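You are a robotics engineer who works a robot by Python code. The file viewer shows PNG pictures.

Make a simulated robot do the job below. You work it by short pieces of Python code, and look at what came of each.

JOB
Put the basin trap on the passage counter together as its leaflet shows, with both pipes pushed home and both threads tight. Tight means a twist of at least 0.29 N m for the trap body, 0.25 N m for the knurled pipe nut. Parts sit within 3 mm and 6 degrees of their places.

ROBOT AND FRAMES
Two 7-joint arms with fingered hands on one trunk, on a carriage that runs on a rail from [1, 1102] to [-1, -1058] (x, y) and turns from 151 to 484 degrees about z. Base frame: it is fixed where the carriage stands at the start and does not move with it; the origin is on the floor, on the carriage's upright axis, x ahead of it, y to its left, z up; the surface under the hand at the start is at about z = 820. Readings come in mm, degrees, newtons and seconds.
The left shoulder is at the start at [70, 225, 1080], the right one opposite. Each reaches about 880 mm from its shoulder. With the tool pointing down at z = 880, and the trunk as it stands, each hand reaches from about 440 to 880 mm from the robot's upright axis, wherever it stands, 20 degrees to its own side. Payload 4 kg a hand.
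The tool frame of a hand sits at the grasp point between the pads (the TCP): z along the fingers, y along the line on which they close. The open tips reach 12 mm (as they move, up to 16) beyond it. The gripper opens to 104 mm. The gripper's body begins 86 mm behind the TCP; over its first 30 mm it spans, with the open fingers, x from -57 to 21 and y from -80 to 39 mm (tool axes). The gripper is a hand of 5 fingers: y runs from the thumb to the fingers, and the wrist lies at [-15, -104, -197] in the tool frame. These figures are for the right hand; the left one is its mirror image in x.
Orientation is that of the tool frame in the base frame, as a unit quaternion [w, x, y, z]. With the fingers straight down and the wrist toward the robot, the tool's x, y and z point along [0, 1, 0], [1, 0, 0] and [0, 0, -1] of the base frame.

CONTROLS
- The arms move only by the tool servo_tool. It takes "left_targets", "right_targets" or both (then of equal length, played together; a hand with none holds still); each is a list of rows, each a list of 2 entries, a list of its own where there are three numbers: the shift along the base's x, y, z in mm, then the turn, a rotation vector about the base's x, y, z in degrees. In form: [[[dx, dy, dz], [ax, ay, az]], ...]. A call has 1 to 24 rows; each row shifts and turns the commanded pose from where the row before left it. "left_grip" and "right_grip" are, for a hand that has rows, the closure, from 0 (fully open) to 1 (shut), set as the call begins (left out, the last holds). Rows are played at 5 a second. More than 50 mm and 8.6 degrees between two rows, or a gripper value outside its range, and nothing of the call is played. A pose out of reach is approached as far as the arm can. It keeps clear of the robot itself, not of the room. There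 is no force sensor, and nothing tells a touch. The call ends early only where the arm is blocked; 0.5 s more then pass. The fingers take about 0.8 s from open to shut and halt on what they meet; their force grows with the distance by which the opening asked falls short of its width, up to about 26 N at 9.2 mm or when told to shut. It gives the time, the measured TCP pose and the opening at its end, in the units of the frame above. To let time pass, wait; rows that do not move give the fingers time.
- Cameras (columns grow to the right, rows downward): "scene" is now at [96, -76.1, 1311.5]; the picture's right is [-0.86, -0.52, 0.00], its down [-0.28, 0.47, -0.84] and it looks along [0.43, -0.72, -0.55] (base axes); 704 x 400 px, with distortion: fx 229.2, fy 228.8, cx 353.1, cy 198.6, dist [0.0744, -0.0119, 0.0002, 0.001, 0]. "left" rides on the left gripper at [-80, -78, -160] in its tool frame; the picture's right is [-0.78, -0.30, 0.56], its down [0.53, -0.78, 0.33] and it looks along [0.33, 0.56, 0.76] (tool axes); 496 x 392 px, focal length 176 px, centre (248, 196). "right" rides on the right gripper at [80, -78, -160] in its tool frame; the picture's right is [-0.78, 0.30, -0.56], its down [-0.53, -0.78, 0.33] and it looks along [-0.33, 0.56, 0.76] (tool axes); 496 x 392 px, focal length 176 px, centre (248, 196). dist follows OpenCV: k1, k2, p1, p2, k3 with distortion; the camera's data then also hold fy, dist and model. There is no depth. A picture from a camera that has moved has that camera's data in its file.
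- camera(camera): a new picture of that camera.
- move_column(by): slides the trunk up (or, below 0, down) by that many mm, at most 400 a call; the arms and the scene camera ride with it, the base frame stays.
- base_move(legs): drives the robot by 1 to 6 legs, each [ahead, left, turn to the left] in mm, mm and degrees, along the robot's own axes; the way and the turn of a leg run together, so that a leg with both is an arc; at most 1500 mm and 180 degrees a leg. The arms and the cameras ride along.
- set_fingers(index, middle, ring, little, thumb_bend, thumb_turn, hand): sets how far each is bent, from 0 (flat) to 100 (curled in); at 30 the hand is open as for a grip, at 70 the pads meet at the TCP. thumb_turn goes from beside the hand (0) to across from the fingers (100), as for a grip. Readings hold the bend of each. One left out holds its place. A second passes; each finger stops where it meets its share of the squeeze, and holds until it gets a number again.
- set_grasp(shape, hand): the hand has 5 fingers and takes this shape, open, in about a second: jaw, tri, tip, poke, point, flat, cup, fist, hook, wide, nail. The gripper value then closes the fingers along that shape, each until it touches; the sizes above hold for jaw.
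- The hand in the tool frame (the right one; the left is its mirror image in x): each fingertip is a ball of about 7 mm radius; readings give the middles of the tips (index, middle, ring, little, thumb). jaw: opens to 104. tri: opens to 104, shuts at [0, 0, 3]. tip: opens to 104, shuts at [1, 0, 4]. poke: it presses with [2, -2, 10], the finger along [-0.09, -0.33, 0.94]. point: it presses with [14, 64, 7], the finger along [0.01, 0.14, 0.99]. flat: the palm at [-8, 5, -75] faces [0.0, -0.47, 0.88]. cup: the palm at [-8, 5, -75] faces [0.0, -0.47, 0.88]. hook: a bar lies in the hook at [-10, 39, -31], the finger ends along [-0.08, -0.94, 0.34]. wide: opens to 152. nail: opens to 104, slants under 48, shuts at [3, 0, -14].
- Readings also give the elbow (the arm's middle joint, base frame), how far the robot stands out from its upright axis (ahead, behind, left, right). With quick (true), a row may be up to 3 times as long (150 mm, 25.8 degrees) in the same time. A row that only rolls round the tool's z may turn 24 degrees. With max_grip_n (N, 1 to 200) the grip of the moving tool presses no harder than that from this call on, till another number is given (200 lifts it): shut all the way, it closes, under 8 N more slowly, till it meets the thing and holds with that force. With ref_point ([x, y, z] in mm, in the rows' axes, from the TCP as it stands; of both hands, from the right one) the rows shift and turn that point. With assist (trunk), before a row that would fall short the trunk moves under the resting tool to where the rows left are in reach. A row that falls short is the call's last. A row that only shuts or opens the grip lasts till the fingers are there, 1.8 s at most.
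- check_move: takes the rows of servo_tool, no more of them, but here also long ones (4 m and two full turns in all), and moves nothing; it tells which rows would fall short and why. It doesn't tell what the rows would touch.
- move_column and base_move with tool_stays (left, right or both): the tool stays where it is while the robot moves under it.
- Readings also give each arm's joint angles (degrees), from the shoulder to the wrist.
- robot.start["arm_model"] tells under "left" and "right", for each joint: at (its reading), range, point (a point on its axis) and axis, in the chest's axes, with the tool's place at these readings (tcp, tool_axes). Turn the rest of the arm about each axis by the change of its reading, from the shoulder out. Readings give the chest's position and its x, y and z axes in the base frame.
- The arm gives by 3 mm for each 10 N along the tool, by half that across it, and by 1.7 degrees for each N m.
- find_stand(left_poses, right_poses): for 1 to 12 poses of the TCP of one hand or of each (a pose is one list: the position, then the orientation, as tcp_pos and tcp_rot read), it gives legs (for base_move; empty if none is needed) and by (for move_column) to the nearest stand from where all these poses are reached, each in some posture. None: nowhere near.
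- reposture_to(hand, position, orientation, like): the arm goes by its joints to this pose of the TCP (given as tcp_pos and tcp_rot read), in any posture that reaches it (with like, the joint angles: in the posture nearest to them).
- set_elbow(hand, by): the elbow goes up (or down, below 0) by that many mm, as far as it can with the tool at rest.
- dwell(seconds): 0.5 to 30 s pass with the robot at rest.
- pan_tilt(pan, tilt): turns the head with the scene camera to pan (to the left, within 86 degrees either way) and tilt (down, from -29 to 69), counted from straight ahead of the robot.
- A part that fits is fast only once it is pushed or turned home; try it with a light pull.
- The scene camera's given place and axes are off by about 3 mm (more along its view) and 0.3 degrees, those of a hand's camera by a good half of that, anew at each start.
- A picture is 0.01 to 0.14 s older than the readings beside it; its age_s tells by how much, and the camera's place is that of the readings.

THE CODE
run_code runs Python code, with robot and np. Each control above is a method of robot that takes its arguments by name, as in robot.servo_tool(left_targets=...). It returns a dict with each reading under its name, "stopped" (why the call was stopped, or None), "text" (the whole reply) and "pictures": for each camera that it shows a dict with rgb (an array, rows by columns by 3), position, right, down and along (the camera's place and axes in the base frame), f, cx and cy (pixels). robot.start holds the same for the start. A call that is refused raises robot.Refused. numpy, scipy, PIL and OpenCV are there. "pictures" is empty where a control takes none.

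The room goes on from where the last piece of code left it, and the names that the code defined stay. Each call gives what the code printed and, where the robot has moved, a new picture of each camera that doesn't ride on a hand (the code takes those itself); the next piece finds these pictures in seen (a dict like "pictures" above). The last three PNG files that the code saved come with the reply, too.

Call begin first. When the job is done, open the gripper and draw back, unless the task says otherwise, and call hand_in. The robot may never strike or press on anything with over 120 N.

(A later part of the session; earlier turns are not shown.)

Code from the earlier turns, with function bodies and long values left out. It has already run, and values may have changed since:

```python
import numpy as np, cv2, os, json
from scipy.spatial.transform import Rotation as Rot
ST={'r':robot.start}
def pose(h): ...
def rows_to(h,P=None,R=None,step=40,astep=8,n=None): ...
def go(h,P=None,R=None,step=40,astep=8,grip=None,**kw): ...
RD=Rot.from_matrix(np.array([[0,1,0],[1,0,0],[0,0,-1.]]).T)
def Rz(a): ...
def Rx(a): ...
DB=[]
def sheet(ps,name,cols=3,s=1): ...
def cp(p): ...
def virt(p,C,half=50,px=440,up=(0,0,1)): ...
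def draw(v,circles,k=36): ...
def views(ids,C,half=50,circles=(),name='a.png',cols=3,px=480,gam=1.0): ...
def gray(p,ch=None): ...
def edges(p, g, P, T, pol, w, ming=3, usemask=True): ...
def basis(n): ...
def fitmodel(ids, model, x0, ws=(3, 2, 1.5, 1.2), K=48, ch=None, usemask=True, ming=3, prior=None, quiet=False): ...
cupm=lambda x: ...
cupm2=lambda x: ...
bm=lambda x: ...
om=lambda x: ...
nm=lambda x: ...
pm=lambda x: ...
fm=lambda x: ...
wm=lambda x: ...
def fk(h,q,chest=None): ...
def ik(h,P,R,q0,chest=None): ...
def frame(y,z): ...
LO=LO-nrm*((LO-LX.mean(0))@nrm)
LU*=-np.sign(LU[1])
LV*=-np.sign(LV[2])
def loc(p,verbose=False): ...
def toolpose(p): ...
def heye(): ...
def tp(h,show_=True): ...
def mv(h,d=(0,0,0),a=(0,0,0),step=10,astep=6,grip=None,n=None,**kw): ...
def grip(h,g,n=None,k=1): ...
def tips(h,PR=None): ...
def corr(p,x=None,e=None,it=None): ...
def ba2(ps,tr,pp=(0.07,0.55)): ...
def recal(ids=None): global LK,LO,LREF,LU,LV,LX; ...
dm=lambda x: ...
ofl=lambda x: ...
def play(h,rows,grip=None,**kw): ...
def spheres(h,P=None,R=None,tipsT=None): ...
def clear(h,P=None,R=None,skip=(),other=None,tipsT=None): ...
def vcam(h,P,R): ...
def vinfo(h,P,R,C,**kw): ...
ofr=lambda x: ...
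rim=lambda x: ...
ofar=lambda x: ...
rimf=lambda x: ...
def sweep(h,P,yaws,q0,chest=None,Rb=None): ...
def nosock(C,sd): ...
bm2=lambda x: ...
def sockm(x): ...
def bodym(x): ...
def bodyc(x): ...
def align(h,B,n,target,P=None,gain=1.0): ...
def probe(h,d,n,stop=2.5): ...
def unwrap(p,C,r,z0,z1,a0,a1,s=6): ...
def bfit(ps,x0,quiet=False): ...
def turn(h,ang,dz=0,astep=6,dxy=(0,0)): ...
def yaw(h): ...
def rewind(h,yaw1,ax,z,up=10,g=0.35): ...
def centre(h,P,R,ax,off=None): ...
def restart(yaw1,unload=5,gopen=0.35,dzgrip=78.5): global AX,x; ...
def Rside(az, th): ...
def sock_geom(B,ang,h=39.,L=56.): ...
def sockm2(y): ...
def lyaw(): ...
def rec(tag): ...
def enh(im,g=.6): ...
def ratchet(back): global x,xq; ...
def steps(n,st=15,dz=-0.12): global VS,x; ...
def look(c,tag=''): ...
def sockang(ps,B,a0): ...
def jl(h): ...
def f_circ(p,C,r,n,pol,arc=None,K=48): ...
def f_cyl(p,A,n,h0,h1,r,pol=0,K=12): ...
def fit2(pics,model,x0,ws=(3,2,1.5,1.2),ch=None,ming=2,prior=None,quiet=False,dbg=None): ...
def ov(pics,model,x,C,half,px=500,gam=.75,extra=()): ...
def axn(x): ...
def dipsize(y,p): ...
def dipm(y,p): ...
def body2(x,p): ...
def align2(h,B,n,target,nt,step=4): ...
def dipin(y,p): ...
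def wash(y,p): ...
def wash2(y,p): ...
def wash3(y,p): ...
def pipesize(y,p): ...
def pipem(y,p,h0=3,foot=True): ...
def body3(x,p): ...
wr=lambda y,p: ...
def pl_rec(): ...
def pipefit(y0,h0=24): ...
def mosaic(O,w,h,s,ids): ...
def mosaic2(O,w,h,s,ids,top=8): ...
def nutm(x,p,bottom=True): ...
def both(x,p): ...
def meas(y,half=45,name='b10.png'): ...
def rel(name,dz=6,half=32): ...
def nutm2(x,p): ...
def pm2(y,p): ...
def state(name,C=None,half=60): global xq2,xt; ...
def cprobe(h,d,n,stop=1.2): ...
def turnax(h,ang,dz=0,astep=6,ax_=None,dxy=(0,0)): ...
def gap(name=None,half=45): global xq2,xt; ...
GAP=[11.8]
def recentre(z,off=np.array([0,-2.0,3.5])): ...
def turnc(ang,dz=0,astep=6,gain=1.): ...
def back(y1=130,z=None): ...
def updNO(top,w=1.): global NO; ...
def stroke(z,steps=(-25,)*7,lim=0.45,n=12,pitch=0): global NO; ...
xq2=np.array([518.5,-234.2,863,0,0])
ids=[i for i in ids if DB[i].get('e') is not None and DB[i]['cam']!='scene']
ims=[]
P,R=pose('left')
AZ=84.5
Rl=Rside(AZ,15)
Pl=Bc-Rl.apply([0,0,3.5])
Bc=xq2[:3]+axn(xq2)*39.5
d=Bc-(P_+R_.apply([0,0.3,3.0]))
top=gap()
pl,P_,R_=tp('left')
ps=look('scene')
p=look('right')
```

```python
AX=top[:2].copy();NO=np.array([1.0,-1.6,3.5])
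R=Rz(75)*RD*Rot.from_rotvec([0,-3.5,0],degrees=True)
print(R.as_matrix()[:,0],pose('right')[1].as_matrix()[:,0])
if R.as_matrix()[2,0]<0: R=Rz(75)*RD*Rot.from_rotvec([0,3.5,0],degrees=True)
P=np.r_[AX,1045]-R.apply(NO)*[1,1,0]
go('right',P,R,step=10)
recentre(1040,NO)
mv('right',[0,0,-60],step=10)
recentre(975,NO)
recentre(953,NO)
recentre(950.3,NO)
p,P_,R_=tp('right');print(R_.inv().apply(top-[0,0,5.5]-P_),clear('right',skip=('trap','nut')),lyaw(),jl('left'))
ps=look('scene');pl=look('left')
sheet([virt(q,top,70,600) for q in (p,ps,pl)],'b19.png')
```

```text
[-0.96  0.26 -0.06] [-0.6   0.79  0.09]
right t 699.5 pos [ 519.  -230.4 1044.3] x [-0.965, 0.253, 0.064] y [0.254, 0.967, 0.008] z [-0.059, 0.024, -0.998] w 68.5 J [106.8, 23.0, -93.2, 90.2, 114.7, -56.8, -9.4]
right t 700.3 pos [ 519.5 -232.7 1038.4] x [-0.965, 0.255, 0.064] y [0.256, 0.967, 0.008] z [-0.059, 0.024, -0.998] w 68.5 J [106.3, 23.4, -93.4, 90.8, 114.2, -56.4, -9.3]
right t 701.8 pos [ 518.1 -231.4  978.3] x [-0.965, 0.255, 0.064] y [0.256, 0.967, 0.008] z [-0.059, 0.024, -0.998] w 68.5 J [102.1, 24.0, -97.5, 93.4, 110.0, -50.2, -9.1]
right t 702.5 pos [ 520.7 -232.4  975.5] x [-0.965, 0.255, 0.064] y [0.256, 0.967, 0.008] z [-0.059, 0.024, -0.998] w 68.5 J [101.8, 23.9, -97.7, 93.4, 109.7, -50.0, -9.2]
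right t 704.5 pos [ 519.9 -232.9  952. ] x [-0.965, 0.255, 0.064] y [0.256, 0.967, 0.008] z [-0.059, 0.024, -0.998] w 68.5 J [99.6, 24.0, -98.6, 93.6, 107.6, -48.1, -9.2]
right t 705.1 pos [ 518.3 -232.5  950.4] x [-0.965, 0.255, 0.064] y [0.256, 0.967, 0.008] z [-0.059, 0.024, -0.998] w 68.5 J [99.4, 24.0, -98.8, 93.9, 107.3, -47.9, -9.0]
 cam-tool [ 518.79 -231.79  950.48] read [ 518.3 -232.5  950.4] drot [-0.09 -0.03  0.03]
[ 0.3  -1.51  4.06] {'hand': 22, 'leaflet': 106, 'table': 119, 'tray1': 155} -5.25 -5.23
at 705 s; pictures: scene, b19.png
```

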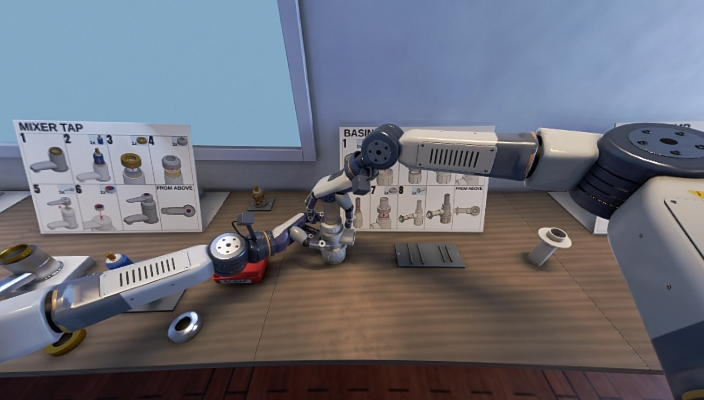

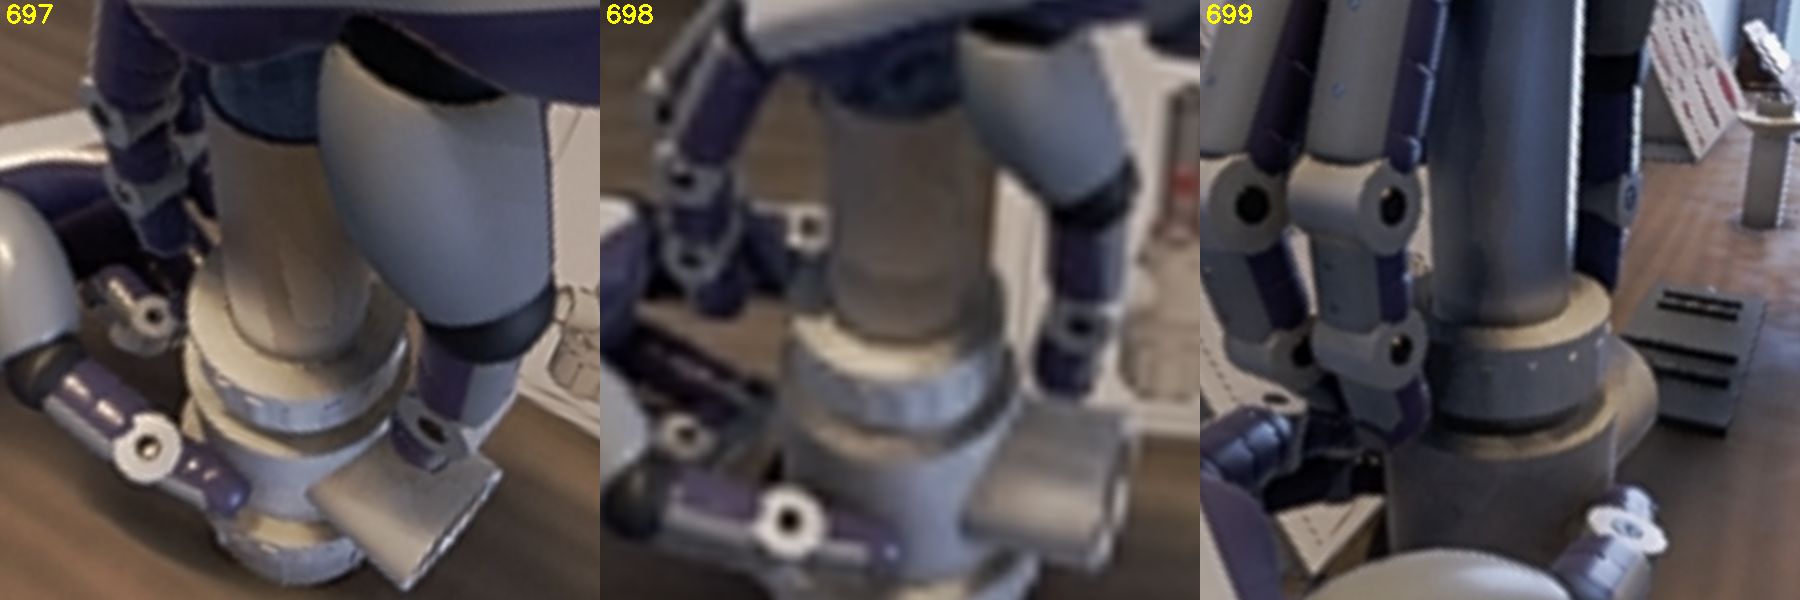

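```python
mv('right',R_.apply([-0.7,0,0])*[1,1,0],n=1)
grip('right',0.45,n=18);grip('right',1.0,n=18,k=2)
l0=(lyaw()+jl('left'))/2;cmd=yaw('right');cj=jl('right');w0=ST['r']['right_grip_width'];print(l0,cmd,cj)
def tighten(n,step=3,lim=.9):
    global cmd,cj
    for i in range(n):
        p,P,R=tp('right',False)
        r=play('right',[[[0,0,0],[0,0,-step/2]]]*2,ref_point=np.r_[AX-P[:2],0].tolist());cmd-=step;cj-=step
        gl=l0-(lyaw()+jl('left'))/2
        T=r['right_fingertips']
        print(i,'yaw',round(cmd,1),'rlag',round(yaw('right')-cmd,2),round(jl('right')-cj,2),'left give',round(gl,2),'w',r['right_grip_width'],T[0],T[1],T[4],'L',r['left_grip_width'],r['left_fingertips'][4],P)
        if gl>lim: print('torque');break
        if w0-r['right_grip_width']>2.5 or abs(T[4][0])>5: print('slip?');break
tighten(7)
print('sock',sockang([look('scene'),look('right')],xq2[:3],-96))
top=gap('b18.png')
```

```text
right t 705.6 pos [ 520.7 -233.9  950.8] x [-0.965, 0.255, 0.064] y [0.256, 0.967, 0.008] z [-0.059, 0.024, -0.998] w 68.5 J [99.4, 24.0, -98.7, 93.7, 107.4, -48.0, -9.2]
right w 57.3 [47.0, 48.0, 95.0, 96.0, 49.0, 100.0] [[9.0, 36.4, 3.7], [-8.0, 35.7, 4.3], [-25.1, -6.6, -54.9], [-36.6, -7.5, -62.1], [0.6, -37.1, 2.9]]
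right w 41.8 [54.0, 56.0, 98.0, 99.0, 55.0, 100.0] [[9.1, 27.4, 4.0], [-9.1, 25.6, 2.9], [-25.8, -7.4, -59.8], [-35.2, -7.4, -65.1], [-0.4, -31.2, 3.5]]
-5.234999999999999 75.15980751022936 75.27
0 yaw 72.2 rlag -0.13 -0.19 left give 0.15 w 40.5 [9.1, 27.4, 4.0] [-9.1, 27.0, 4.2] [-2.3, -31.1, 3.2] L 45.5 [-0.3, -34.4, 2.7] [ 520.02 -231.93  950.2 ]
1 yaw 69.2 rlag 0.08 0.05 left give 0.31 w 40.2 [9.0, 25.8, 4.4] [-8.0, 26.7, 4.4] [-2.6, -31.5, 2.5] L 45.4 [-0.2, -33.4, 3.1] [ 519.83 -231.96  950.19]
2 yaw 66.2 rlag 0.16 0.14 left give 0.56 w 39.8 [10.1, 25.6, 3.7] [-8.0, 26.7, 4.4] [-2.6, -31.5, 2.5] L 45.1 [-0.2, -33.4, 3.1] [ 519.7  -232.29  950.07]
3 yaw 63.2 rlag 0.46 0.34 left give 0.82 w 39.4 [8.3, 26.3, 3.7] [-8.0, 26.7, 4.4] [-2.6, -31.5, 2.5] L 45.0 [-0.2, -33.4, 3.1] [ 519.17 -232.33  950.4 ]
4 yaw 60.2 rlag 0.62 0.43 left give 0.79 w 39.4 [8.3, 26.3, 3.7] [-9.9, 27.1, 4.1] [1.7, -30.8, 3.5] L 45.4 [-1.5, -32.9, 3.5] [ 518.61 -232.02  950.92]
5 yaw 57.2 rlag 0.65 0.55 left give 0.85 w 39.1 [8.3, 26.3, 3.7] [-8.6, 27.7, 3.6] [0.1, -31.5, 2.7] L 45.3 [-1.5, -32.9, 3.5] [ 519.42 -232.24  951.19]
slip?
sock -94.44632877114744
body [517.011, -233.797, 863.455, 0.027, -0.014] nut top over neck 6.35 at [ 519.38 -235.05  952.86]
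at 714 s; pictures: scene, b18.png
```

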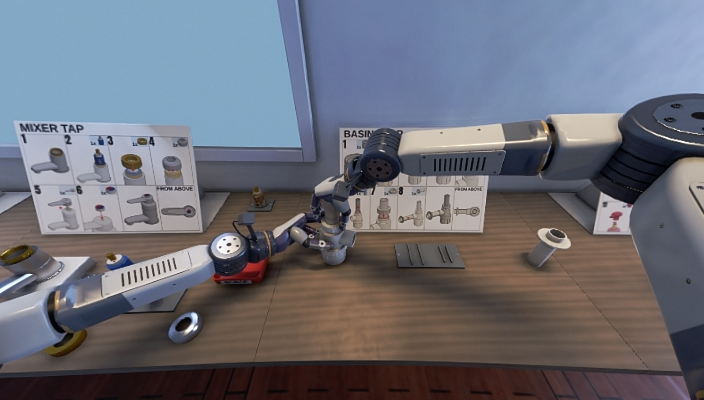

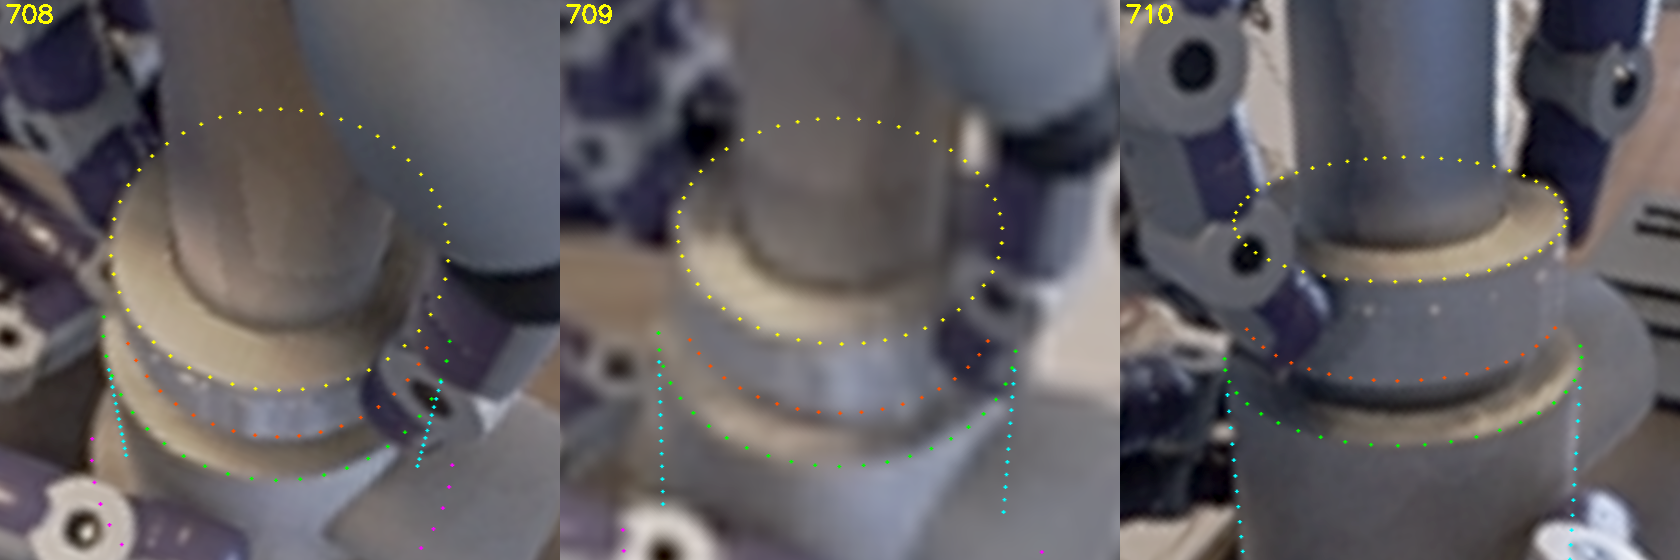

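```python
grip('right',0.35,n=12)
print('left back to',lyaw(),jl('left'),'right',yaw('right')-cmd)
mv('right',[0,0,8],step=4)
top=gap()
AX=top[:2].copy()
mv('right',[0,0,40],step=10)
P,R=pose('right');NO=np.array([0,-1.8,3.5])
go('right',None,Rz(60)*RD,astep=2)
recentre(1003,NO)
top=gap()
def pipeh():
    p,P_,R_=tp('right',False);ps=look('scene');pl=look('left')
    top=gap()
    y0=np.r_[top-axn(xq2)*(GAP[0]+13.2),xq2[3:]]
    def m(y,p):
        B=np.array(y[:3]);n=axn(y)
        F=[f_cyl(p,B,n,26,55,15.8)]
        if p['cam']!='left': F+=[f_circ(p,B+n*89.3,13.8,n,1)]
        return F
    y=fit2([p,ps,pl],m,y0,ws=(3,2,1.5,1.2),prior=[1,1,5,.02,.02],quiet=True)
    print('pipe top over nut top',round(y[2]+89.3-top[2],2),y.round(3));return y,(p,ps,pl),m
y,pp,m_=pipeh()
sheet(ov(pp,m_,y,top+[0,0,40],60,px=560),'b18.png')
```

```text
right w 68.8 [44.0, 44.0, 95.0, 96.0, 44.0, 99.0] [[8.0, 41.3, 3.5], [-8.1, 40.2, 4.4], [-25.1, -6.9, -54.9], [-35.8, -8.4, -62.2], [-0.4, -42.4, 3.2]]
left back to -5.3 -5.26 right -0.04634956914083688
right t 716.5 pos [ 519.7 -233.1  959.3] x [-0.838, 0.542, 0.063] y [0.543, 0.84, 0.002] z [-0.052, 0.036, -0.998] w 68.8 J [106.6, 23.9, -105.8, 100.6, 93.3, -42.6, 22.7]
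body [517.157, -233.529, 862.666, 0.01, -0.001] nut top over neck 6.25 at [ 518.06 -233.65  952.01]
right t 717.7 pos [ 520.9 -233.2  998.9] x [-0.837, 0.544, 0.063] y [0.545, 0.838, 0.002] z [-0.052, 0.036, -0.998] w 68.8 J [110.2, 24.1, -103.3, 99.4, 98.9, -46.1, 20.2]
right t 718.8 pos [ 520.5 -234.   998.2] x [-0.866, 0.5, 0.003] y [0.5, 0.866, 0.003] z [-0.001, 0.004, -1.0] w 68.8 J [110.7, 23.7, -103.4, 100.2, 97.3, -46.4, 17.9]
right t 719.6 pos [ 518.6 -233.2 1002.4] x [-0.866, 0.5, 0.003] y [0.5, 0.866, 0.003] z [-0.001, 0.004, -1.0] w 68.8 J [111.0, 23.6, -103.0, 100.1, 97.6, -46.9, 17.9]
body [517.449, -233.27, 862.317, 0.006, -0.004] nut top over neck 6.32 at [ 518.02 -233.67  951.74]
body [517.517, -233.446, 862.323, 0.005, -0.003] nut top over neck 6.34 at [ 518.   -233.67  951.77]
pipe top over nut top 70.15 [ 520.75 -233.95  932.62   -0.05    0.  ]
at 720 s; pictures: scene, b18.png
```

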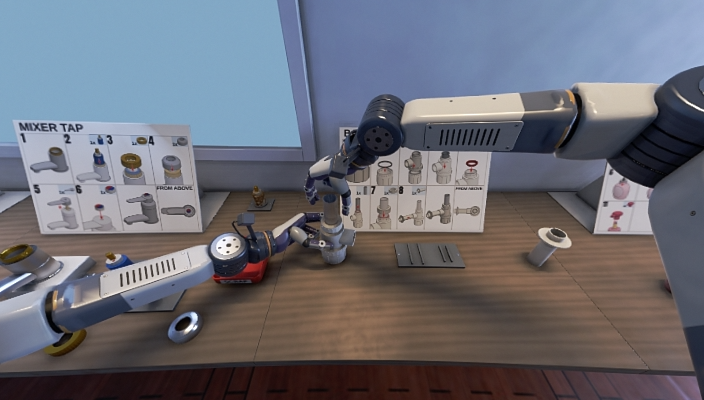

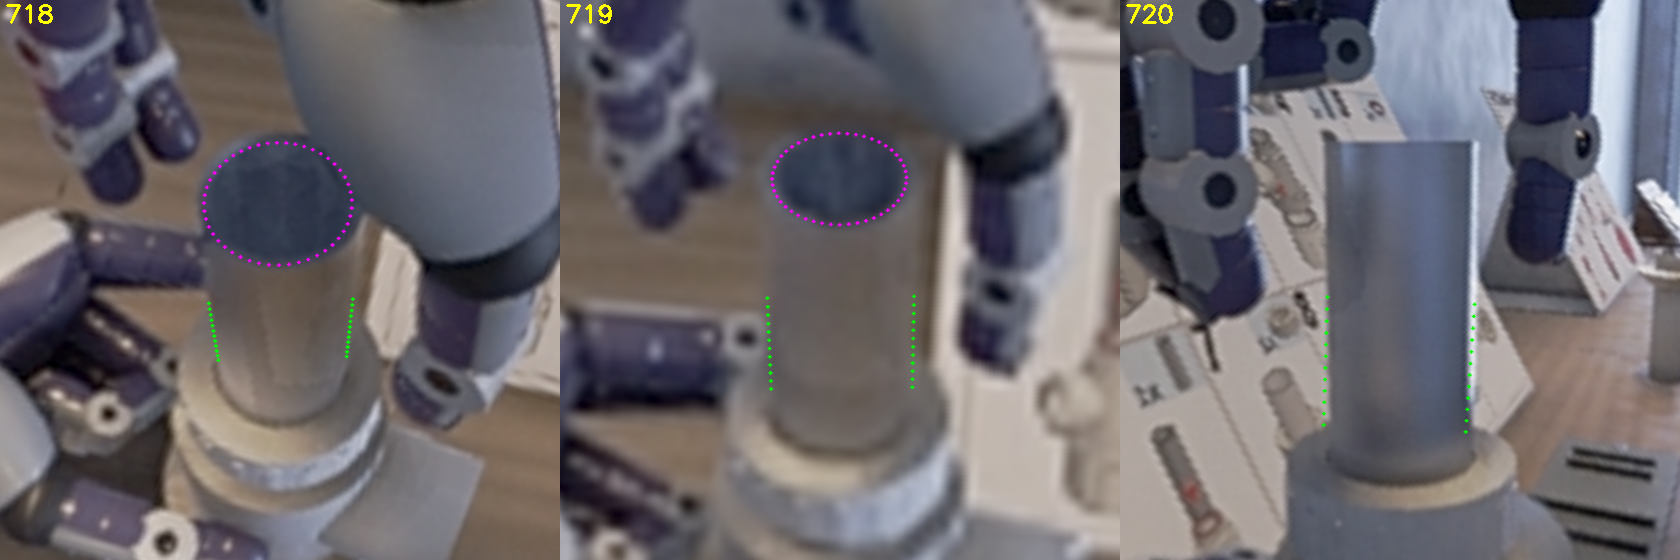

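```python
def gauge():
    pl=look('left');v=virt(pl,[518,-233.6,990],50,500);return v
def edge_rows(v):
    g=v['rgb'].astype(float).mean(2)[:,225:275].mean(1);d=np.abs(np.gradient(cv2.GaussianBlur(g[:,None],(0,0),1.5)[:,0]))
    out=[]
    for a,b in ((40,140),(425,500)):
        k=a+np.argmax(d[a:b]);out.append(round(k/5.,1))
    return out
G=[gauge()]
grip('right',0.6,n=5);grip('right',1.0,n=5,k=2)
G.append(gauge())
cprobe('right',[0,0,1.5],2,stop=1.8)
G.append(gauge())
print([edge_rows(v) for v in G])
sheet(G,'b19.png')
```

```text
right w 40.5 [54.0, 55.0, 95.0, 96.0, 54.0, 100.0] [[9.6, 27.7, 3.6], [-8.5, 26.7, 4.8], [-25.1, -6.9, -54.9], [-35.8, -8.4, -62.2], [0.6, -28.0, 2.4]]
right w 25.4 [61.0, 61.0, 98.0, 99.0, 59.0, 100.0] [[9.1, 19.4, 4.6], [-8.2, 19.1, 4.0], [-24.9, -7.3, -59.2], [-36.0, -7.3, -65.1], [-0.2, -22.7, 3.1]]
1 [ 519.11 -231.99 1004.05] read [ 519.  -233.1 1004.6] lag 0.4 [-0.003, 0.003, -1.0] 23.7
2 [ 519.26 -231.85 1005.61] read [ 518.2 -232.6 1005.1] lag 0.3 [-0.002, 0.002, -1.0] 23.7
[[np.float64(18.4), np.float64(92.6)], [np.float64(17.4), np.float64(92.4)], [np.float64(15.2), np.float64(92.4)]]
at 723 s; pictures: scene, b19.png
```

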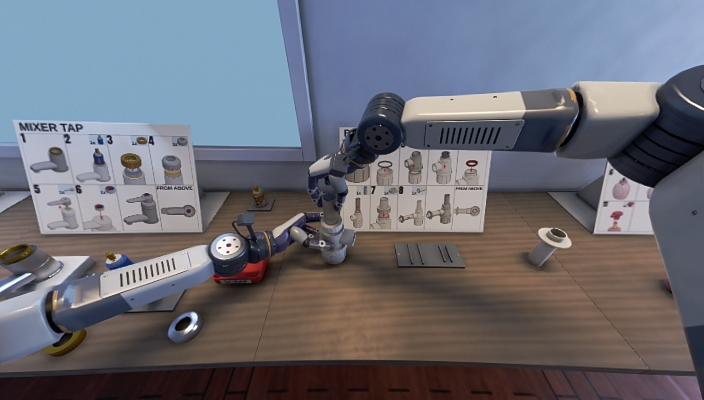

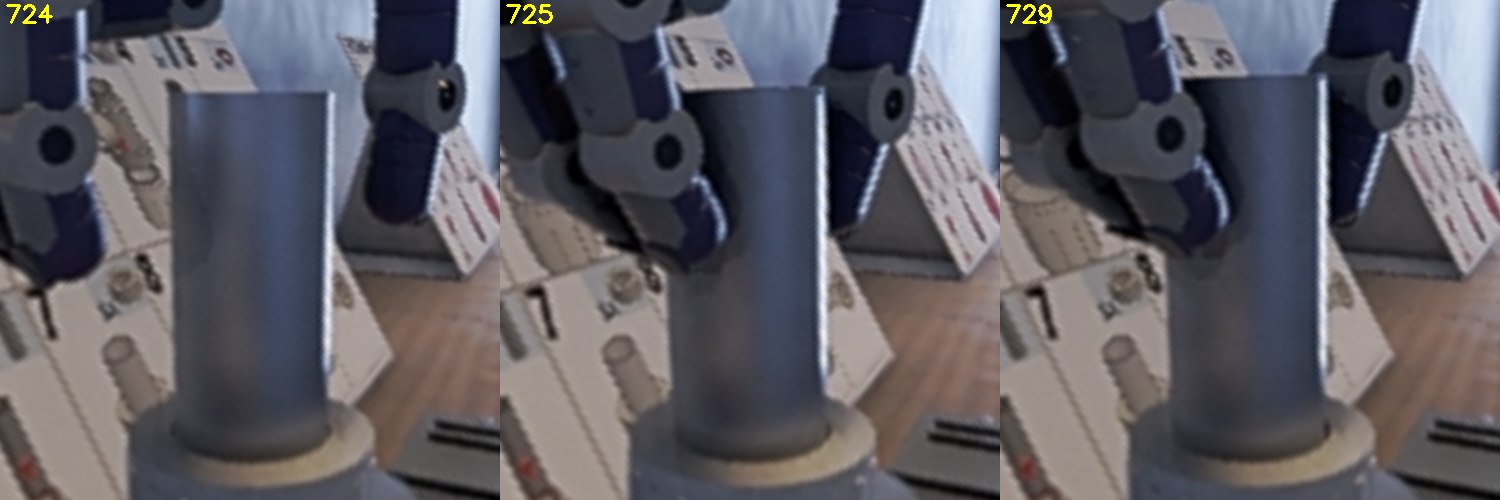

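```python
def edge_sub(v,rng=((40,140),(425,500))):
    g=v['rgb'].astype(float).mean(2)[:,235:275].mean(1);d=np.abs(np.gradient(cv2.GaussianBlur(g[:,None],(0,0),1.5)[:,0]))
    out=[]
    for a,b in rng:
        k=a+np.argmax(d[a:b-1]);o=(d[k-1]-d[k+1])/(2*(d[k-1]-2*d[k]+d[k+1]));out.append(round(float(k+o)/5.,2))
    return out
print([edge_sub(v) for v in G])
grip('right',1.0,n=24,k=2)
P0=tp('right',False)[1];G2=[]
for k in range(1,8):
    r=play('right',[[[0,0,-1],[0,0,0]]]*2);p,P,R=tp('right',False);v=gauge();G2.append(v)
    e=edge_sub(v);print(k,'hand',P,'lag',round(2*k-(P0-P)[2],1),e,round(e[1]-e[0],2),r['right_grip_width'],r['right_fingertips'][0],r['right_fingertips'][4])
    if r['right_grip_width']<15: break
mv('right',[0,0,7],step=3.5)
v=gauge();print(edge_sub(v))
sheet([G2[1],G2[-1],v],'b19.png')
```

```text
[[18.38, 92.56], [17.42, 92.47], [15.09, 92.44]]
right w 21.2 [61.0, 62.0, 100.0, 100.0, 60.0, 100.0] [[8.6, 18.2, 4.7], [-8.2, 18.7, 3.6], [-25.0, -4.3, -65.0], [-36.7, -6.4, -69.5], [0.9, -19.5, 2.3]]
1 hand [ 519.22 -231.91 1003.34] lag -0.4 [17.14, 92.13] 74.99 21.2 [8.6, 18.2, 4.7] [0.9, -19.5, 2.3]
2 hand [ 519.41 -231.55 1002.77] lag 1.1 [17.57, 93.06] 75.49 21.2 [8.6, 18.2, 4.7] [0.5, -20.2, 2.8]
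3 hand [ 518.8  -231.57 1002.44] lag 2.7 [17.65, 93.15] 75.5 21.2 [8.6, 18.2, 4.7] [0.5, -20.2, 2.8]
4 hand [ 518.31 -231.66 1001.86] lag 4.2 [17.84, 93.23] 75.39 21.2 [8.6, 18.2, 4.7] [0.5, -20.2, 2.8]
5 hand [ 518.41 -231.33 1001.51] lag 5.8 [17.81, 93.18] 75.37 21.7 [8.6, 18.2, 4.7] [0.5, -20.2, 2.8]
6 hand [ 518.34 -231.19 1001.11] lag 7.4 [17.96, 93.18] 75.22 21.9 [8.6, 18.2, 4.7] [0.3, -21.1, 3.4]
7 hand [ 518.53 -231.09 1000.97] lag 9.3 [18.06, 93.17] 75.11 21.8 [9.7, 16.5, 3.6] [0.3, -21.1, 3.4]
right t 730.0 pos [ 517.1 -232.9 1000.5] x [-0.866, 0.5, -0.002] y [0.5, 0.866, 0.001] z [0.002, -0.001, -1.0] w 21.7 J [111.3, 23.6, -103.7, 100.5, 97.3, -46.3, 18.3]
[18.24, 92.89]
at 730 s; pictures: scene, b19.png
```

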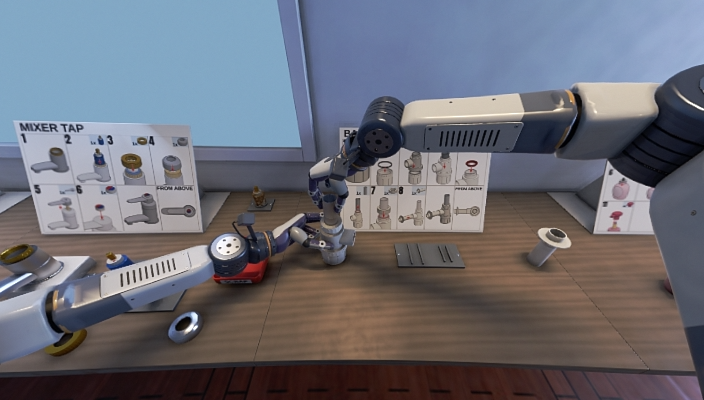

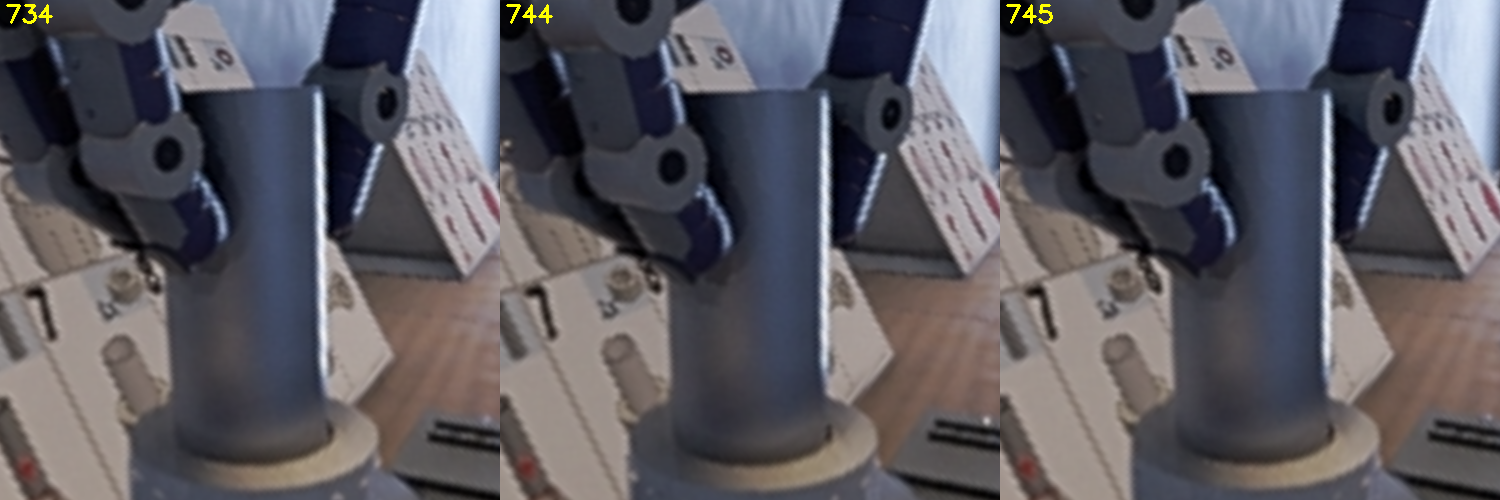

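```python
grip('right',0.45,n=12)
print(edge_sub(gauge()))
mv('right',[0,0,55],step=8)
ims=[]
for v0 in (40,168):
  for u0 in (5,90,172,255,338):
    try:
        im=mosaic2(LO+LU*u0+LV*v0,88,132,4.4,ids,top=8);ims.append(im)
    except Exception as e: print(u0,e);ims.append(np.zeros((580,387,3),np.uint8))
sheet(ims,'b20.png',cols=5)
```

```text
right w 57.7 [48.0, 48.0, 96.0, 97.0, 48.0, 100.0] [[9.1, 36.8, 4.0], [-8.9, 36.1, 3.6], [-25.1, -6.2, -57.0], [-35.8, -7.5, -63.2], [0.2, -37.0, 3.0]]
[17.72, 92.81]
right t 733.3 pos [ 519.3 -232.5 1053.4] x [-0.866, 0.5, -0.003] y [0.5, 0.866, -0.003] z [0.001, -0.004, -1.0] w 57.7 J [115.2, 23.3, -99.8, 97.5, 103.9, -51.7, 14.9]
[(np.float64(0.82), 342), (np.float64(0.77), 325), (np.float64(0.75), 55), (np.float64(0.74), 322), (np.float64(0.74), 341), (np.float64(0.7), 6), (np.float64(0.7), 37), (np.float64(0.7), 41)]
[(np.float64(0.65), 343), (np.float64(0.59), 18), (np.float64(0.58), 44), (np.float64(0.57), 26), (np.float64(0.56), 341)]
[(np.float64(0.65), 11), (np.float64(0.63), 27), (np.float64(0.59), 0), (np.float64(0.55), 7)]
[(np.float64(0.74), 344), (np.float64(0.65), 0), (np.float64(0.6), 7), (np.float64(0.6), 11), (np.float64(0.59), 27), (np.float64(0.56), 10)]
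[(np.float64(0.65), 17)]
[(np.float64(0.73), 46), (np.float64(0.7), 48), (np.float64(0.63), 44), (np.float64(0.59), 343)]
[(np.float64(0.71), 344), (np.float64(0.58), 5), (np.float64(0.58), 6), (np.float64(0.57), 338)]
[(np.float64(0.65), 344), (np.float64(0.63), 17), (np.float64(0.62), 33), (np.float64(0.62), 31), (np.float64(0.61), 41), (np.float64(0.57), 28), (np.float64(0.56), 35), (np.float64(0.56), 7)]
[(np.float64(0.61), 7), (np.float64(0.59), 33), (np.float64(0.59), 346), (np.float64(0.59), 31)]
[]
338 division by zero
at 733 s; pictures: scene, b20.png
```

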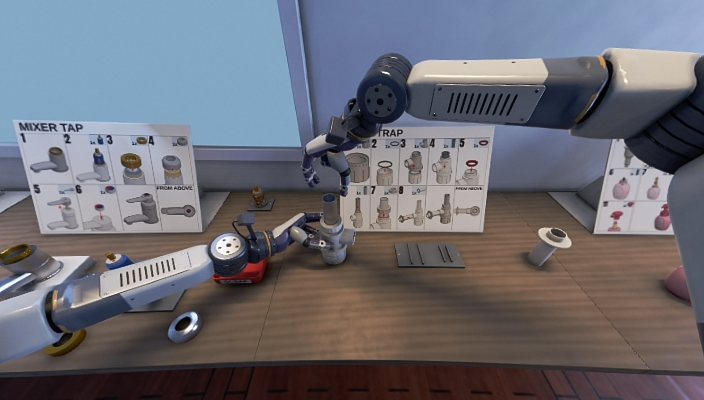

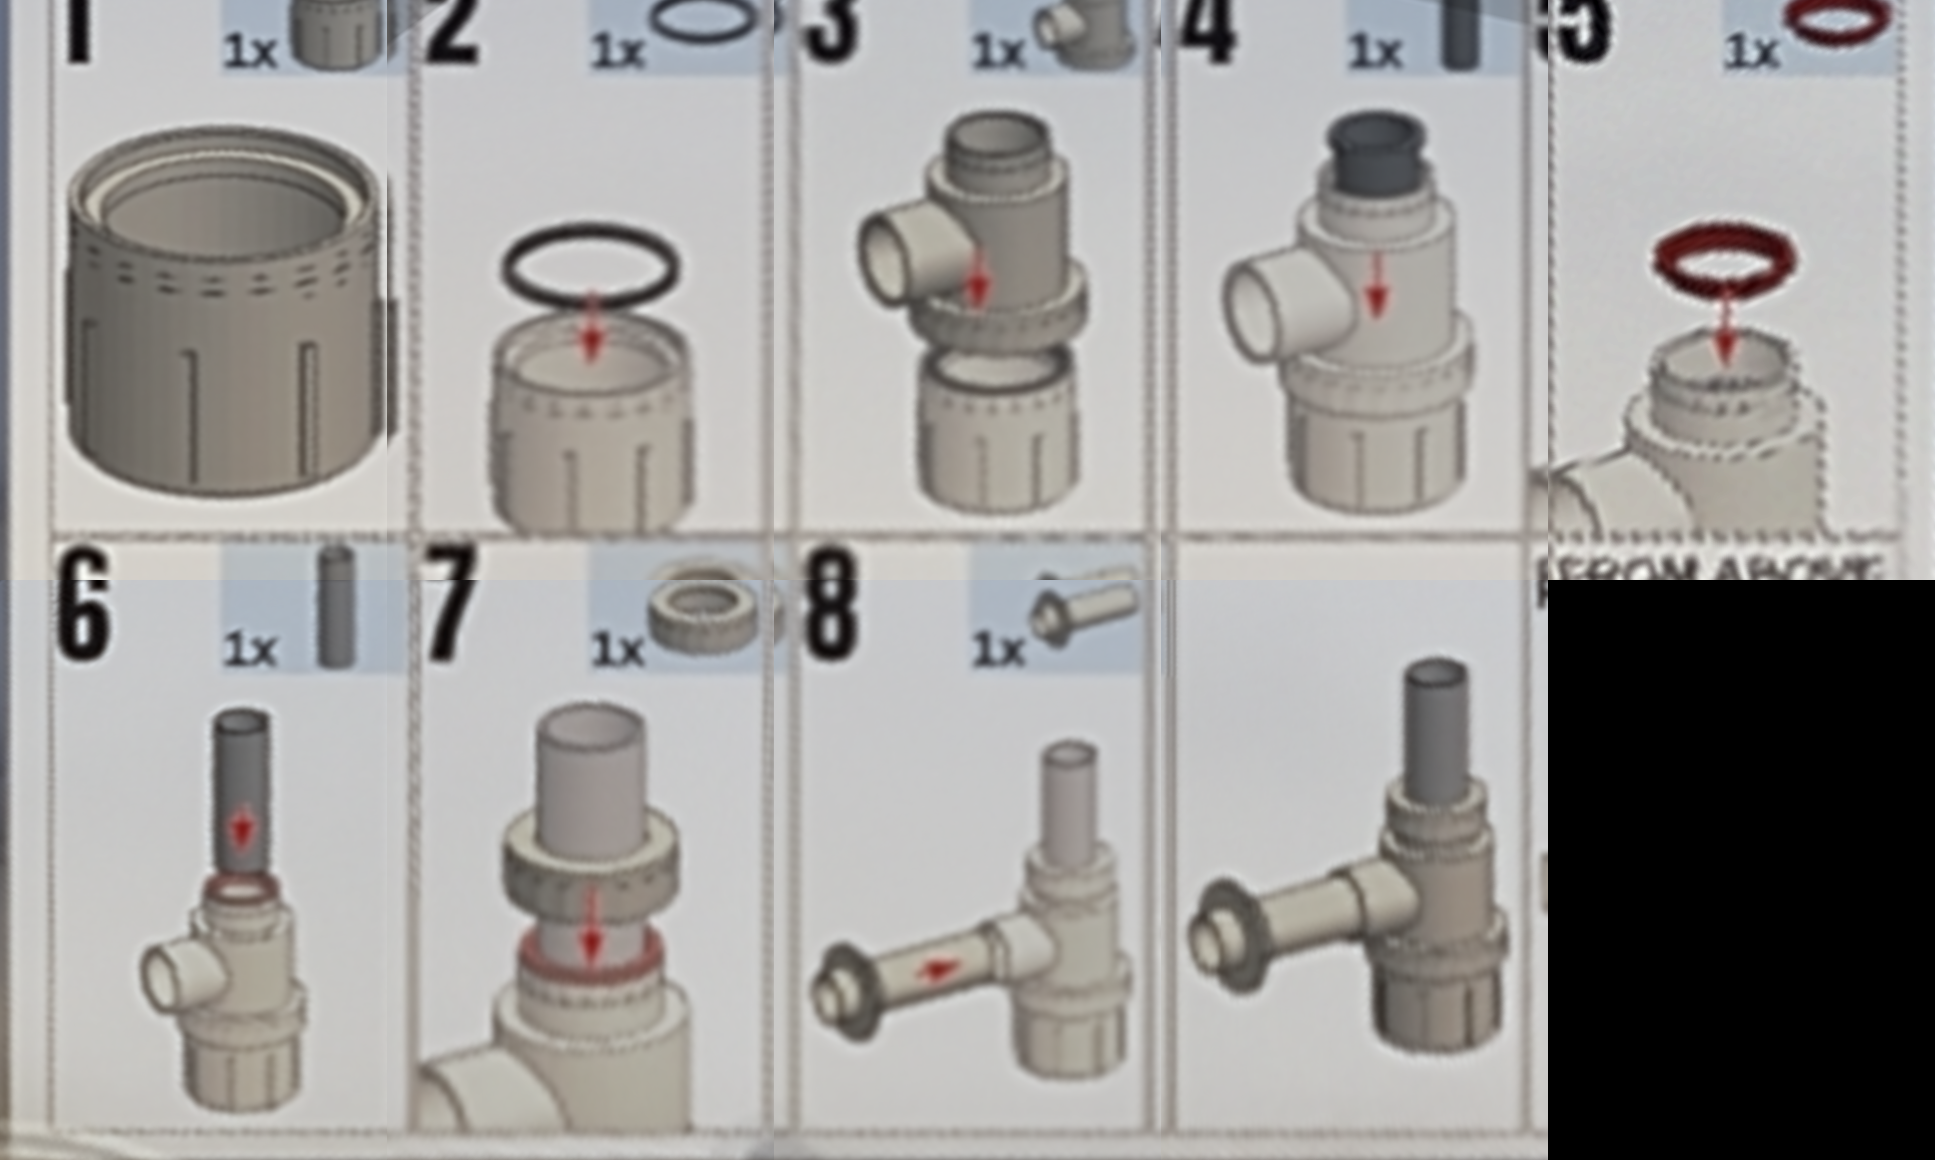

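```python
from scipy.optimize import minimize
from scipy.ndimage import map_coordinates, gaussian_filter
def lproj(P,c):
    e,iD,s,u0,v0=c[:5];e=np.radians(e)
    X=P[:,0];Y=P[:,1];H=P[:,2]-120   # Y toward the viewer
    up=H*np.cos(e)-Y*np.sin(e);dep=H*np.sin(e)+Y*np.cos(e)
    k=s/(1-dep*iD/1000.)
    return np.c_[u0+X*k,v0-up*k]
def arc(r,h,a0,a1,n=40):
    t=np.radians(np.linspace(a0,a1,n));return np.c_[r*np.sin(t),r*np.cos(t),np.full(n,h)]
def side(r,h0,h1,sg,n=15): return np.c_[np.full(n,sg*r),np.zeros(n),np.linspace(h0,h1,n)]
B0=42.7
def curves(kind,c):
    Hp=c[5];d=c[6]
    if kind==7:
        return [arc(15.9+d,Hp,80,280),arc(14.8,Hp,-70,70),side(15.9+d,Hp-30,Hp-2,1),side(15.9+d,Hp-30,Hp-2,-1),
            arc(21.8,B0+83.1,-80,80),arc(21.8,B0+65.4,-75,75),arc(29.2,B0+65.4,-110,110),side(21.8+d,B0+67,B0+82,1),side(21.8+d,B0+67,B0+82,-1),side(29.2+d,B0+35,B0+63,1)]
    return [arc(15.9+d,Hp,80,280),arc(14.8,Hp,-70,70),side(15.9+d,Hp-55,Hp-2,1),side(15.9+d,Hp-55,Hp-2,-1),
        arc(25.8,B0+89.3,-125,125),arc(25.8,B0+73.6,-80,80),arc(29.2,B0+65.4,-100,100),side(29.2+d,B0+30,B0+63,1),arc(36.3,B0+16.7,-40,110),arc(36.3,B0,-60,85),arc(31.8+d,0,-80,80),side(25.8+d,B0+75,B0+88,1),side(25.8+d,B0+75,B0+88,-1)]
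def lfit(im,kind,c0,name):
    g=im.astype(float).mean(2);c=np.array(c0,float);sc=np.array([1,.3,.03,1,1,.5,.2])
    for sg in (6,4,3):
        hp=gaussian_filter(g,sg)-gaussian_filter(g,sg*2.2)
        def f(z):
            cc=z*sc;uv=lproj(np.vstack(curves(kind,cc)),cc)
            return map_coordinates(hp,uv[:,::-1].T,order=1).mean()+0.02*((cc[1]-1)/1.)**2+.05*(cc[6]/.5)**2
        c=minimize(f,c/sc,method='Powell').x*sc
    out=im.copy()
    for u_,v_ in lproj(np.vstack(curves(kind,c)),c): cv2.circle(out,(int(u_*8),int(v_*8)),10,(0,255,0),-1,cv2.LINE_AA,3)
    print(name,c.round(2));return out,c
T7=mosaic2(LO+LU*90+LV*175,88,125,7,ids,top=8);T8=mosaic2(LO+LU*172+LV*175,88,125,7,ids,top=8);T9=mosaic2(LO+LU*255+LV*175,88,125,7,ids,top=8)
o7,c7=lfit(T7,7,[28,.5,5.3,325,575,201.8,0],'t7')
o8,c8=lfit(T8,9,[26,.5,2.72,1087-616,430,201.8,0],'t8')
o9,c9=lfit(T9,9,[26,.5,3.13,1670-1232,328,201.8,0],'t9')
sheet([o7,o8,o9],'b20.png')
```

```text
[(np.float64(0.7), 344), (np.float64(0.57), 5), (np.float64(0.57), 6), (np.float64(0.57), 338)]
[(np.float64(0.64), 344), (np.float64(0.62), 17), (np.float64(0.61), 33), (np.float64(0.61), 31), (np.float64(0.57), 28), (np.float64(0.56), 7), (np.float64(0.55), 35)]
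[(np.float64(0.71), 347), (np.float64(0.61), 7), (np.float64(0.58), 33), (np.float64(0.58), 31), (np.float64(0.57), 346)]
t7 [ 25.59   0.23   5.33 324.02 570.62 199.23  -0.62]
t8 [ 25.07   0.15   2.6  470.1  426.29 203.5   -0.8 ]
t9 [ 25.72   0.24   3.06 437.93 328.12 202.13  -0.98]
at 733 s; pictures: b20.png
```

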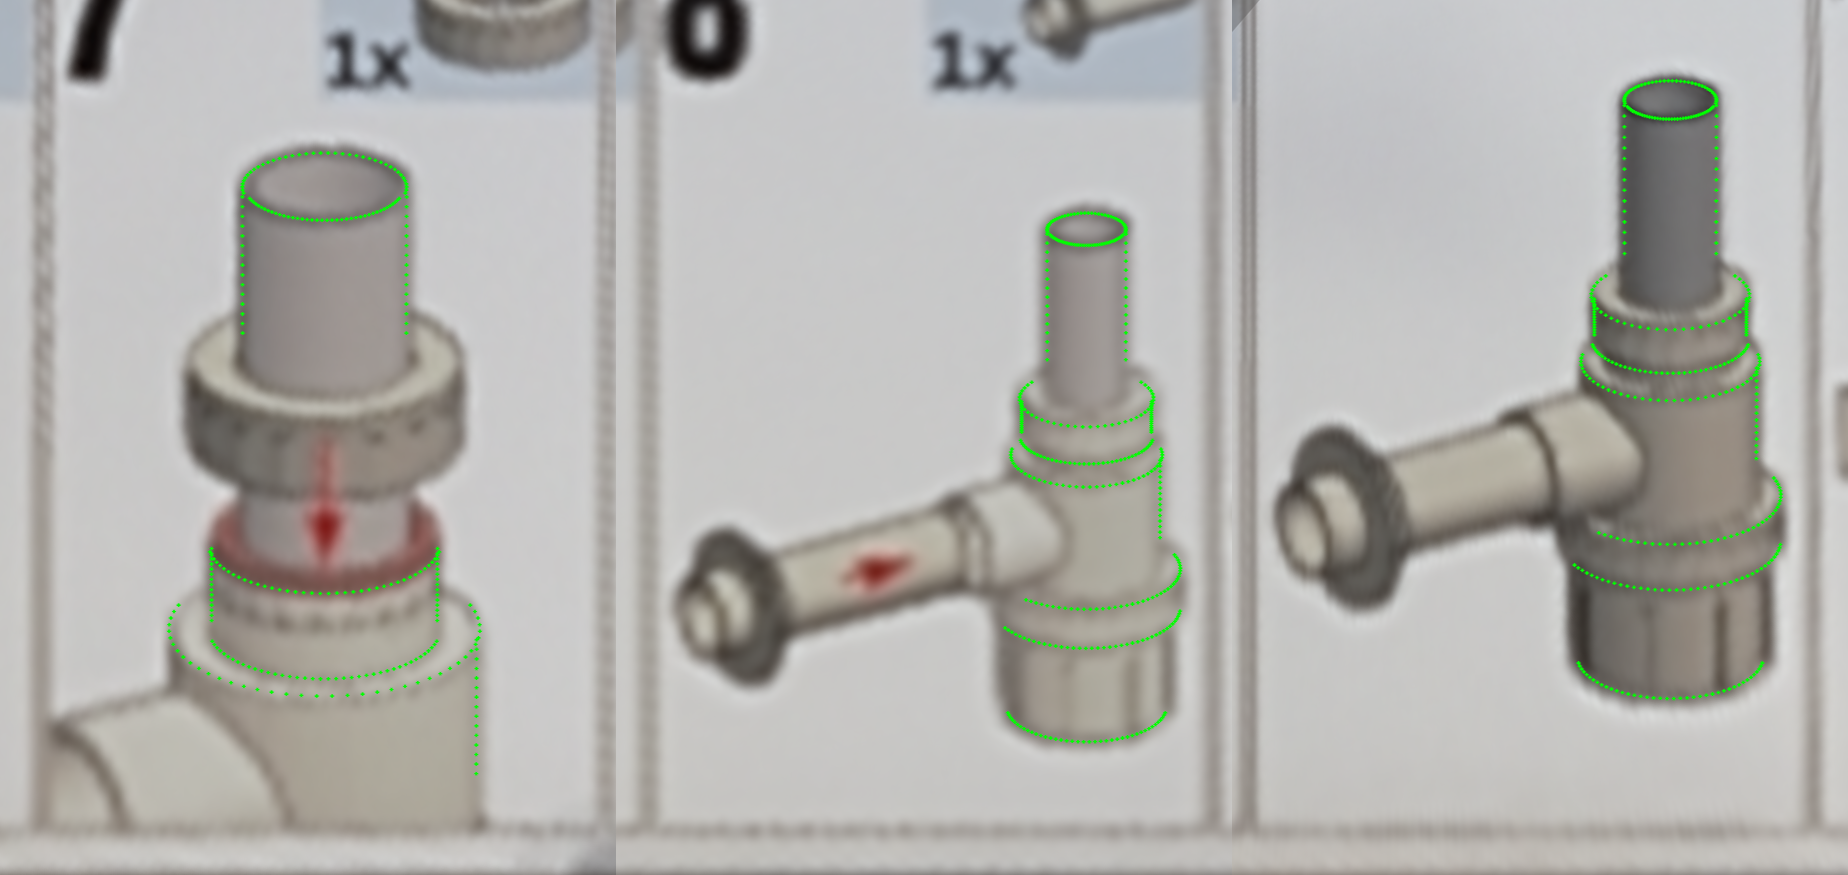

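```python
top=gap();AX=top[:2]+xq2[3:5]*48;NO=np.array([0,-2.3,3.5])
recentre(1040,NO)
mv('right',[0,0,-34],step=8)
recentre(1005,NO)
v=gauge();print('free',edge_sub(v))
grip('right',0.6,n=8);grip('right',1.0,n=8,k=2)
v=gauge();print('gripped',edge_sub(v))
def gauge2():
    pl=look('left');return virt(pl,[518,-233.6,1000],60,600)
def hh():
    v=gauge2();e=edge_sub(v,((15,260),(500,590)));return v,e
v,e0=hh();print(e0);G=[v]
P0=tp('right',False)[1]
for k in range(1,9):
    r=play('right',[[[0,0,2],[0,0,0]]]);p,P,R=tp('right',False);v,e=hh();G.append(v)
    print(k,'hand',P,'lag',round(2*k-(P-P0)[2],1),'pipe up',round(e0[0]-e[0],2),e,r['right_grip_width'])
sheet([G[0],G[4],G[-1]],'b19.png')
```

```text
body [516.65, -233.422, 862.886, 0.008, 0.009] nut top over neck 6.33 at [ 517.36 -232.64  952.31]
right t 734.7 pos [ 518.4 -231.1 1038.1] x [-0.867, 0.499, -0.001] y [0.499, 0.867, -0.004] z [-0.001, -0.004, -1.0] w 57.7 J [114.0, 23.1, -100.7, 98.3, 102.0, -50.4, 16.0]
right t 736.1 pos [ 520.  -231.3 1005.4] x [-0.867, 0.499, -0.001] y [0.499, 0.867, -0.004] z [-0.001, -0.004, -1.0] w 57.7 J [111.9, 23.1, -103.5, 100.0, 98.2, -46.8, 18.0]
right t 736.7 pos [ 520.4 -230.8 1004.7] x [-0.867, 0.499, -0.001] y [0.499, 0.867, -0.004] z [-0.001, -0.004, -1.0] w 57.7 J [111.8, 23.1, -103.6, 100.0, 98.1, -46.7, 18.1]
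free [17.94, 92.83]
right w 40.6 [54.0, 54.0, 95.0, 96.0, 54.0, 100.0] [[8.6, 27.3, 4.0], [-8.9, 26.9, 5.2], [-24.8, -6.5, -55.5], [-36.8, -7.5, -61.8], [-0.3, -28.3, 2.4]]
right w 25.3 [61.0, 61.0, 99.0, 100.0, 60.0, 100.0] [[8.6, 18.3, 3.9], [-9.0, 19.8, 3.7], [-25.0, -8.7, -61.8], [-35.7, -7.6, -66.7], [-0.4, -20.7, 3.0]]
gripped [16.96, 92.9]
[37.94, 112.42]
1 hand [ 519.69 -229.93 1006.14] lag 1.0 pipe up 1.26 [36.68, 112.19] 24.8
2 hand [ 519.25 -230.17 1008.26] lag 0.9 pipe up 3.2 [34.74, 111.91] 24.8
3 hand [ 519.66 -230.18 1010.24] lag 0.9 pipe up 5.52 [32.42, 112.05] 24.8
4 hand [ 519.72 -230.27 1012.44] lag 0.7 pipe up 7.8 [30.14, 112.01] 24.8
5 hand [ 519.14 -230.14 1014.45] lag 0.7 pipe up 10.28 [27.66, 112.1] 24.8
6 hand [ 519.54 -230.21 1016.22] lag 0.9 pipe up 12.68 [25.26, 112.13] 24.8
7 hand [ 518.42 -230.47 1018.32] lag 0.8 pipe up 15.1 [22.84, 112.08] 23.9
8 hand [ 518.67 -230.23 1020.22] lag 0.9 pipe up 17.4 [20.54, 112.07] 23.3
at 744 s; pictures: scene, b19.png
```

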